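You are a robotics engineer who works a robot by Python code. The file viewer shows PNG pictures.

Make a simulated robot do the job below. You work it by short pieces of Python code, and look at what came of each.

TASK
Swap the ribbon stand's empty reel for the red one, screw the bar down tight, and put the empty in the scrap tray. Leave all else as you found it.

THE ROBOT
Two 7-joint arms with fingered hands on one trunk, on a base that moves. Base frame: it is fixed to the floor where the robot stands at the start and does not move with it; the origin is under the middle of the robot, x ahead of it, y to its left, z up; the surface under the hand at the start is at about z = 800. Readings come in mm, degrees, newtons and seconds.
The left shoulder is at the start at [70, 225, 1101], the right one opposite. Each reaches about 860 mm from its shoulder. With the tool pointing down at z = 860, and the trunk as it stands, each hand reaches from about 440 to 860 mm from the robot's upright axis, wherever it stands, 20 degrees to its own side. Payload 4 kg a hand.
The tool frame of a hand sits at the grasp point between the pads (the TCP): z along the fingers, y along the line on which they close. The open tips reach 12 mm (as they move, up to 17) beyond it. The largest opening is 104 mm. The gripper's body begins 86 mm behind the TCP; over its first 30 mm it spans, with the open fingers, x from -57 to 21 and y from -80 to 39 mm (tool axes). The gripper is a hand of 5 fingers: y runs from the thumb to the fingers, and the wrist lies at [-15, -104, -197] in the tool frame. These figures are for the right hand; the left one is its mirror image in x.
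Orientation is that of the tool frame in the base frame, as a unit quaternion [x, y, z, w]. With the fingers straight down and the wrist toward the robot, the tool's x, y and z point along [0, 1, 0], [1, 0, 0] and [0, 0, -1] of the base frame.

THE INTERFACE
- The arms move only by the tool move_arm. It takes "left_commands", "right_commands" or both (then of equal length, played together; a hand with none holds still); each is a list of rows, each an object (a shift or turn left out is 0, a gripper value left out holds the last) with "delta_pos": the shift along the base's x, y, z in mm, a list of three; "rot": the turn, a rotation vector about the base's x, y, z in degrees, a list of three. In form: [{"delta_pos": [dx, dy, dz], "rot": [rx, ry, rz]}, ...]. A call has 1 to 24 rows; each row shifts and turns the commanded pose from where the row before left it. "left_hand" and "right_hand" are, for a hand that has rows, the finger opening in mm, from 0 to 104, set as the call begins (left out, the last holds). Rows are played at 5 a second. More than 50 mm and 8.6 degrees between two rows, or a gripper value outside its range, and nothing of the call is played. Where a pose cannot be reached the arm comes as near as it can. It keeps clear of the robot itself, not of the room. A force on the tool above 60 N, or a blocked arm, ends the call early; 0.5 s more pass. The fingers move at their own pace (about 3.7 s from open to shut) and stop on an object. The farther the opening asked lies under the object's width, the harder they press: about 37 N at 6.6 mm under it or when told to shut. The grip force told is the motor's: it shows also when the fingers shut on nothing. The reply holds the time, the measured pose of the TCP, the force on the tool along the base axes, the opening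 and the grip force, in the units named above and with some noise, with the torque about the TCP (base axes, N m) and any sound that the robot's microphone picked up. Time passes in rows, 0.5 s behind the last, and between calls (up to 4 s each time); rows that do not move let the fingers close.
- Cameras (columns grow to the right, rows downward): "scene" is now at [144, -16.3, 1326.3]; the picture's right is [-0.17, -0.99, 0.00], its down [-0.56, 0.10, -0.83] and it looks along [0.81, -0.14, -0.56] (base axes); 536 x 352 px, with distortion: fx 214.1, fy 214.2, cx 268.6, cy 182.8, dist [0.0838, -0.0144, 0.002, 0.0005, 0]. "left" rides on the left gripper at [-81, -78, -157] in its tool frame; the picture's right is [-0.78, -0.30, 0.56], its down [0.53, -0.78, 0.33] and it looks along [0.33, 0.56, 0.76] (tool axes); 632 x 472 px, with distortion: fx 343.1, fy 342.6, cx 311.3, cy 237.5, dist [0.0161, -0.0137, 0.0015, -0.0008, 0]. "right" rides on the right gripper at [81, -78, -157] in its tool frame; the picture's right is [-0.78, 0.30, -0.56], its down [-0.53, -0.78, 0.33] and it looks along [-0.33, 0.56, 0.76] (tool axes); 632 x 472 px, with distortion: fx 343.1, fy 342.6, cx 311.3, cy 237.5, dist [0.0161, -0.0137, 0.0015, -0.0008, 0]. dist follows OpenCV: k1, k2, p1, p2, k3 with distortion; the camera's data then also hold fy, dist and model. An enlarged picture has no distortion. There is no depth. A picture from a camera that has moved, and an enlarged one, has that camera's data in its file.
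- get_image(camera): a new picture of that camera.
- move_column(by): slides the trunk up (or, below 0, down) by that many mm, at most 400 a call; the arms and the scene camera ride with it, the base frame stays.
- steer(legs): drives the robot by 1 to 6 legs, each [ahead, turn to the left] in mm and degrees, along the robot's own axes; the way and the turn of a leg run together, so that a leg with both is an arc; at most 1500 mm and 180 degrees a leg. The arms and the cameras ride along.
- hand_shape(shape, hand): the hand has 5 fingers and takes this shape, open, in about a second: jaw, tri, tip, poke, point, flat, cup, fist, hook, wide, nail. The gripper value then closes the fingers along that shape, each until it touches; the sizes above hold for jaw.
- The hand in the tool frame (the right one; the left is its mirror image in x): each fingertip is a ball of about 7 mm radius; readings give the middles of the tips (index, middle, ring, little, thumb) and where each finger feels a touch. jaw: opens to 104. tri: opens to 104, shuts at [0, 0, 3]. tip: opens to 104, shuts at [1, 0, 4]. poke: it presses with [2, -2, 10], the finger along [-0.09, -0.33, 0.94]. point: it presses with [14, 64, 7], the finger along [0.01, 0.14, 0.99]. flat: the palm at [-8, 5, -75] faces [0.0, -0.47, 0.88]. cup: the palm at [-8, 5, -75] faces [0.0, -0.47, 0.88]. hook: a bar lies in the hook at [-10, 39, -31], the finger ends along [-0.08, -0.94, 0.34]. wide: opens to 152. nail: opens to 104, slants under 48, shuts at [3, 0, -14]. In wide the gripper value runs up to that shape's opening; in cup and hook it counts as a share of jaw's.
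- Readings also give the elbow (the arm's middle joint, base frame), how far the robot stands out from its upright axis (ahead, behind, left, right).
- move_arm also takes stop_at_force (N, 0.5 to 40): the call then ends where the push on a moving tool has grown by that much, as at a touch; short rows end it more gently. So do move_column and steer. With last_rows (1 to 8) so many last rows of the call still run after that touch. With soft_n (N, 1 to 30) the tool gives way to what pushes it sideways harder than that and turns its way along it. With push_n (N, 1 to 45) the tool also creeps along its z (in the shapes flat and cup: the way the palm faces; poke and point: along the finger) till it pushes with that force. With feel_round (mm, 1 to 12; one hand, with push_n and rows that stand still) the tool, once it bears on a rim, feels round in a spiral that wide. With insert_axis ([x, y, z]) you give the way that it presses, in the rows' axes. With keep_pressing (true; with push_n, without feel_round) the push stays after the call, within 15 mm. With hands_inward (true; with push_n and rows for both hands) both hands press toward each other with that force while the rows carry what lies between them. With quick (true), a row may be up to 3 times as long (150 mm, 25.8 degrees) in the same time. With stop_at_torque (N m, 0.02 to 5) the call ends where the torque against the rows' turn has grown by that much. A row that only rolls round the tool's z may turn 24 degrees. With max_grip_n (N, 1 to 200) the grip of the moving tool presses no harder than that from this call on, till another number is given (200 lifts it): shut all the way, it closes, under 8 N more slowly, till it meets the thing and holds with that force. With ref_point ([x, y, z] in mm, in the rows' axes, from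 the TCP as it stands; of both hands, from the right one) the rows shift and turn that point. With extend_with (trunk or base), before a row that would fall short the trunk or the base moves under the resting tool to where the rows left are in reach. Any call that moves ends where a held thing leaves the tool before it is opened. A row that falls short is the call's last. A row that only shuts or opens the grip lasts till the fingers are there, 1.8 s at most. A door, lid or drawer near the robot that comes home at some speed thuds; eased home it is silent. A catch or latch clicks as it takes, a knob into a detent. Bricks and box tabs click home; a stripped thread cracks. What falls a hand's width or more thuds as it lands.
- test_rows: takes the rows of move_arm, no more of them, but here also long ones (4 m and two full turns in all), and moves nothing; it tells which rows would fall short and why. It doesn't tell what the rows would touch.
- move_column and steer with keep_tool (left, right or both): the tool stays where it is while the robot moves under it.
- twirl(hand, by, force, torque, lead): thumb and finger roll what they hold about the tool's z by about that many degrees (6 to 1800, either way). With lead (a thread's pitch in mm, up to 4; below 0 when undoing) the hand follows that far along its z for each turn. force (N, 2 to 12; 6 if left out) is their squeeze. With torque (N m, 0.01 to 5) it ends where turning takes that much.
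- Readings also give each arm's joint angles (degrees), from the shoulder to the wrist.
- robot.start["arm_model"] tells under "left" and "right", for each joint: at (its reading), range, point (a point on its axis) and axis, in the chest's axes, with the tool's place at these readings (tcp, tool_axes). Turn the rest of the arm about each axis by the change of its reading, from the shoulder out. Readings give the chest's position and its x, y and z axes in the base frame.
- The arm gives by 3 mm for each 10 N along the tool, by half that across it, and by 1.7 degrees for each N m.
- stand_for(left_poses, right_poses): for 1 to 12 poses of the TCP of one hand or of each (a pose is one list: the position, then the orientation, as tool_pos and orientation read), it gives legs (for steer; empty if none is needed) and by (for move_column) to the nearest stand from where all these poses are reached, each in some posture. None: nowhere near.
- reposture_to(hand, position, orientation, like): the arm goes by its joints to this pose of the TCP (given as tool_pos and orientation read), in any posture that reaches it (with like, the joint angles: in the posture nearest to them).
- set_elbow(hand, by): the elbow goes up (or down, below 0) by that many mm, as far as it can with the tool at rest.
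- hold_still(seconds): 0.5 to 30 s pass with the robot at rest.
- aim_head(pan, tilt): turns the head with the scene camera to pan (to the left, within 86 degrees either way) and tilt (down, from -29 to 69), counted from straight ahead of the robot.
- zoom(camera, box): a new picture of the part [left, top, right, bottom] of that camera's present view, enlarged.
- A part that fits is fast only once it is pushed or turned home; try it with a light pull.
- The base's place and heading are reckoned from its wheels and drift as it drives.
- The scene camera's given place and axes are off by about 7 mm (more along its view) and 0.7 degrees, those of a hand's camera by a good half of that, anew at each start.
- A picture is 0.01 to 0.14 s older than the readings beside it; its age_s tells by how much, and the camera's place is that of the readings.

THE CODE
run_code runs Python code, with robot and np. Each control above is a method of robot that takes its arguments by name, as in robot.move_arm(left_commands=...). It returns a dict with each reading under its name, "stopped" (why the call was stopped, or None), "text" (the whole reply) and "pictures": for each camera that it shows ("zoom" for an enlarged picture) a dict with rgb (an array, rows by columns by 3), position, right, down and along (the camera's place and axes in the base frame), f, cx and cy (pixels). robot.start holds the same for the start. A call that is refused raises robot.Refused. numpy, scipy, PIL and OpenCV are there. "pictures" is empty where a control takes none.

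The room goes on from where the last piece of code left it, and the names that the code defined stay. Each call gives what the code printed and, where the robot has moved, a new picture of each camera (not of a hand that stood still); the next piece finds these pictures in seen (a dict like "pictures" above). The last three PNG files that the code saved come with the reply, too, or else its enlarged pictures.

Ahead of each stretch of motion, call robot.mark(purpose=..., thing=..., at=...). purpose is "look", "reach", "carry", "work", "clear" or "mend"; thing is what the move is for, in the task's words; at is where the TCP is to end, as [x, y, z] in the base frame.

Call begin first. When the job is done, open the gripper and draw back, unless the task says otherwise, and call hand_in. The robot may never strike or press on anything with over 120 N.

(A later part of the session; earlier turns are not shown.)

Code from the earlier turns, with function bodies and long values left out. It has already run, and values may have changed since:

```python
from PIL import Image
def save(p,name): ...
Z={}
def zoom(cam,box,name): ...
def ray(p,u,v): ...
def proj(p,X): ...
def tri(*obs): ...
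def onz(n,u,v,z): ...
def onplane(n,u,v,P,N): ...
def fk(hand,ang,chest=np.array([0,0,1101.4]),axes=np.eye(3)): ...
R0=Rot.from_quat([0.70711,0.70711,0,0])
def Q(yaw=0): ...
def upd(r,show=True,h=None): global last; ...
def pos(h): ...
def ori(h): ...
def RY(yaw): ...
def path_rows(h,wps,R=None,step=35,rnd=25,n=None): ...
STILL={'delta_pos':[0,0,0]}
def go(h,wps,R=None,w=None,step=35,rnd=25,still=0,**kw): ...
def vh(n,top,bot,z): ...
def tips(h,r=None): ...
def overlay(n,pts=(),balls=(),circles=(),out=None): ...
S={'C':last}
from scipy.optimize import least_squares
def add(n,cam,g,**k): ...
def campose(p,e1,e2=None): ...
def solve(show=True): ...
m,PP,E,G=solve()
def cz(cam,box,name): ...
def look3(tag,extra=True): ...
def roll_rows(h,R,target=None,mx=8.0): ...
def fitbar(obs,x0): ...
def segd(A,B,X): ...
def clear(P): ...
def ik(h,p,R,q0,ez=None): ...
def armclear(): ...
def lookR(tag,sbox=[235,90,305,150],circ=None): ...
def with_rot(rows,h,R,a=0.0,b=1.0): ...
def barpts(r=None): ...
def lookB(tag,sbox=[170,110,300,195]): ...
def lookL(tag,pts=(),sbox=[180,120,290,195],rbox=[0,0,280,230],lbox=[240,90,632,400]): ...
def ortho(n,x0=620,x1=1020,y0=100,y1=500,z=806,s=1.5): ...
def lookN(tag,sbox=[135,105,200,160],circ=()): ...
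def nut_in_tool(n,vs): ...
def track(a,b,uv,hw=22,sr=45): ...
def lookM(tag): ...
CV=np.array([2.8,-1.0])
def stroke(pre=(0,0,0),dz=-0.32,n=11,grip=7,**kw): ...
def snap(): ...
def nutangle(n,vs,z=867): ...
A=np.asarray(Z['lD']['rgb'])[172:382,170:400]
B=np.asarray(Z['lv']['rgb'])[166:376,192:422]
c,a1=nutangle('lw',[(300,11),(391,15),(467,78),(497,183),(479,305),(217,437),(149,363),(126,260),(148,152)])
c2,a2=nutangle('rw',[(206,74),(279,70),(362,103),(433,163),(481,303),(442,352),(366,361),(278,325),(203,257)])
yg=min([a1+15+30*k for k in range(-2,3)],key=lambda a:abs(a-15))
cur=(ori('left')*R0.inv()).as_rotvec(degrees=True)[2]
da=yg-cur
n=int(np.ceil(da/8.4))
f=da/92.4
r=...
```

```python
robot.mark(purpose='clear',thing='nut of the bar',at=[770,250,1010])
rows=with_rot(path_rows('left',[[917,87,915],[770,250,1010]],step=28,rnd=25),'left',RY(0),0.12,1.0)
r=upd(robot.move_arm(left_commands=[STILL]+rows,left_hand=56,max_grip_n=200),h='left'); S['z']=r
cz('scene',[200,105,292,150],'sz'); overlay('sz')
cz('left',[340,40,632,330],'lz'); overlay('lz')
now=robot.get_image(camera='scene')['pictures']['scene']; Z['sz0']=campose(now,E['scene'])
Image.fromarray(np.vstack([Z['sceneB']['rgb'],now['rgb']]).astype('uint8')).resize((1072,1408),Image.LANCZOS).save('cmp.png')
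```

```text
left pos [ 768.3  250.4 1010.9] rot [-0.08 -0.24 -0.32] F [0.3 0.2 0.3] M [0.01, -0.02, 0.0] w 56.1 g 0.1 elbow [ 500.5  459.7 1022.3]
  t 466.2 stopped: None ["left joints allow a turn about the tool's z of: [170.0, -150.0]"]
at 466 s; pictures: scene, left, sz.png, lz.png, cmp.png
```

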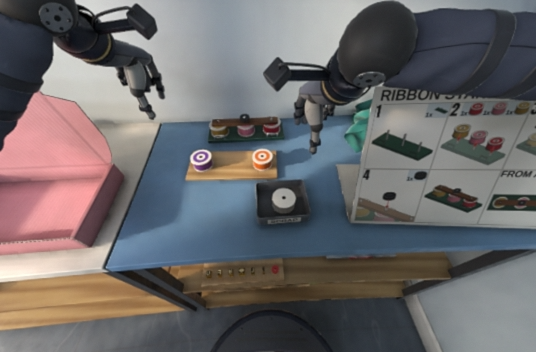

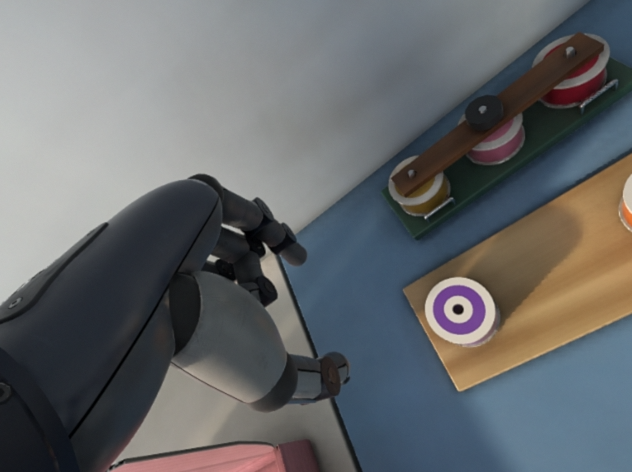

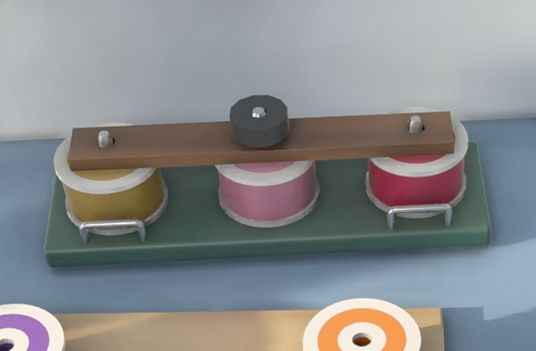

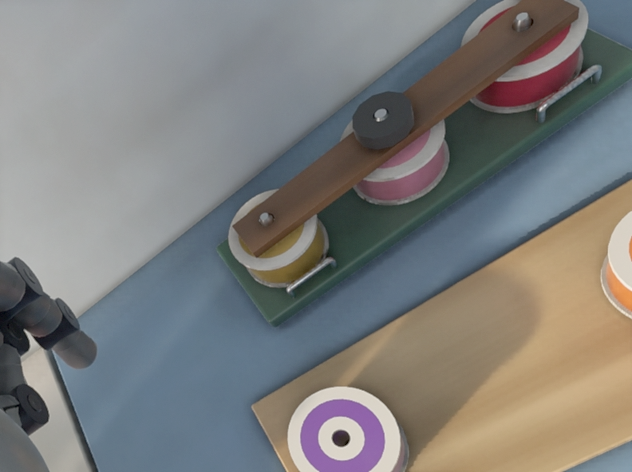

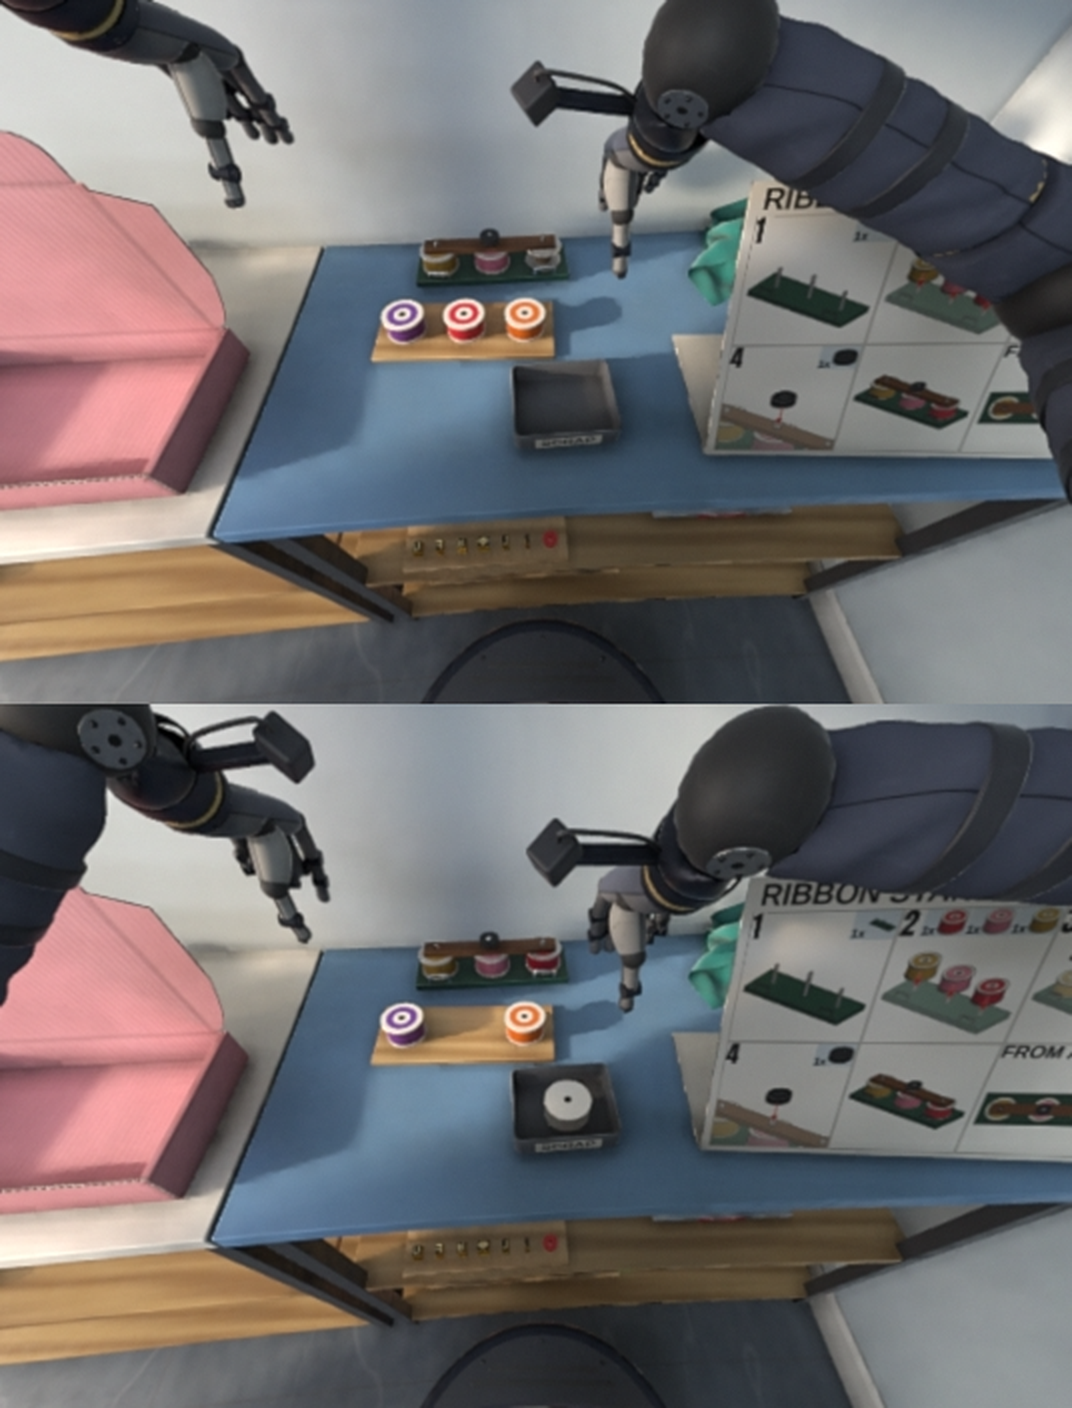

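Request:
hand_in()

```text
Handed in.
```

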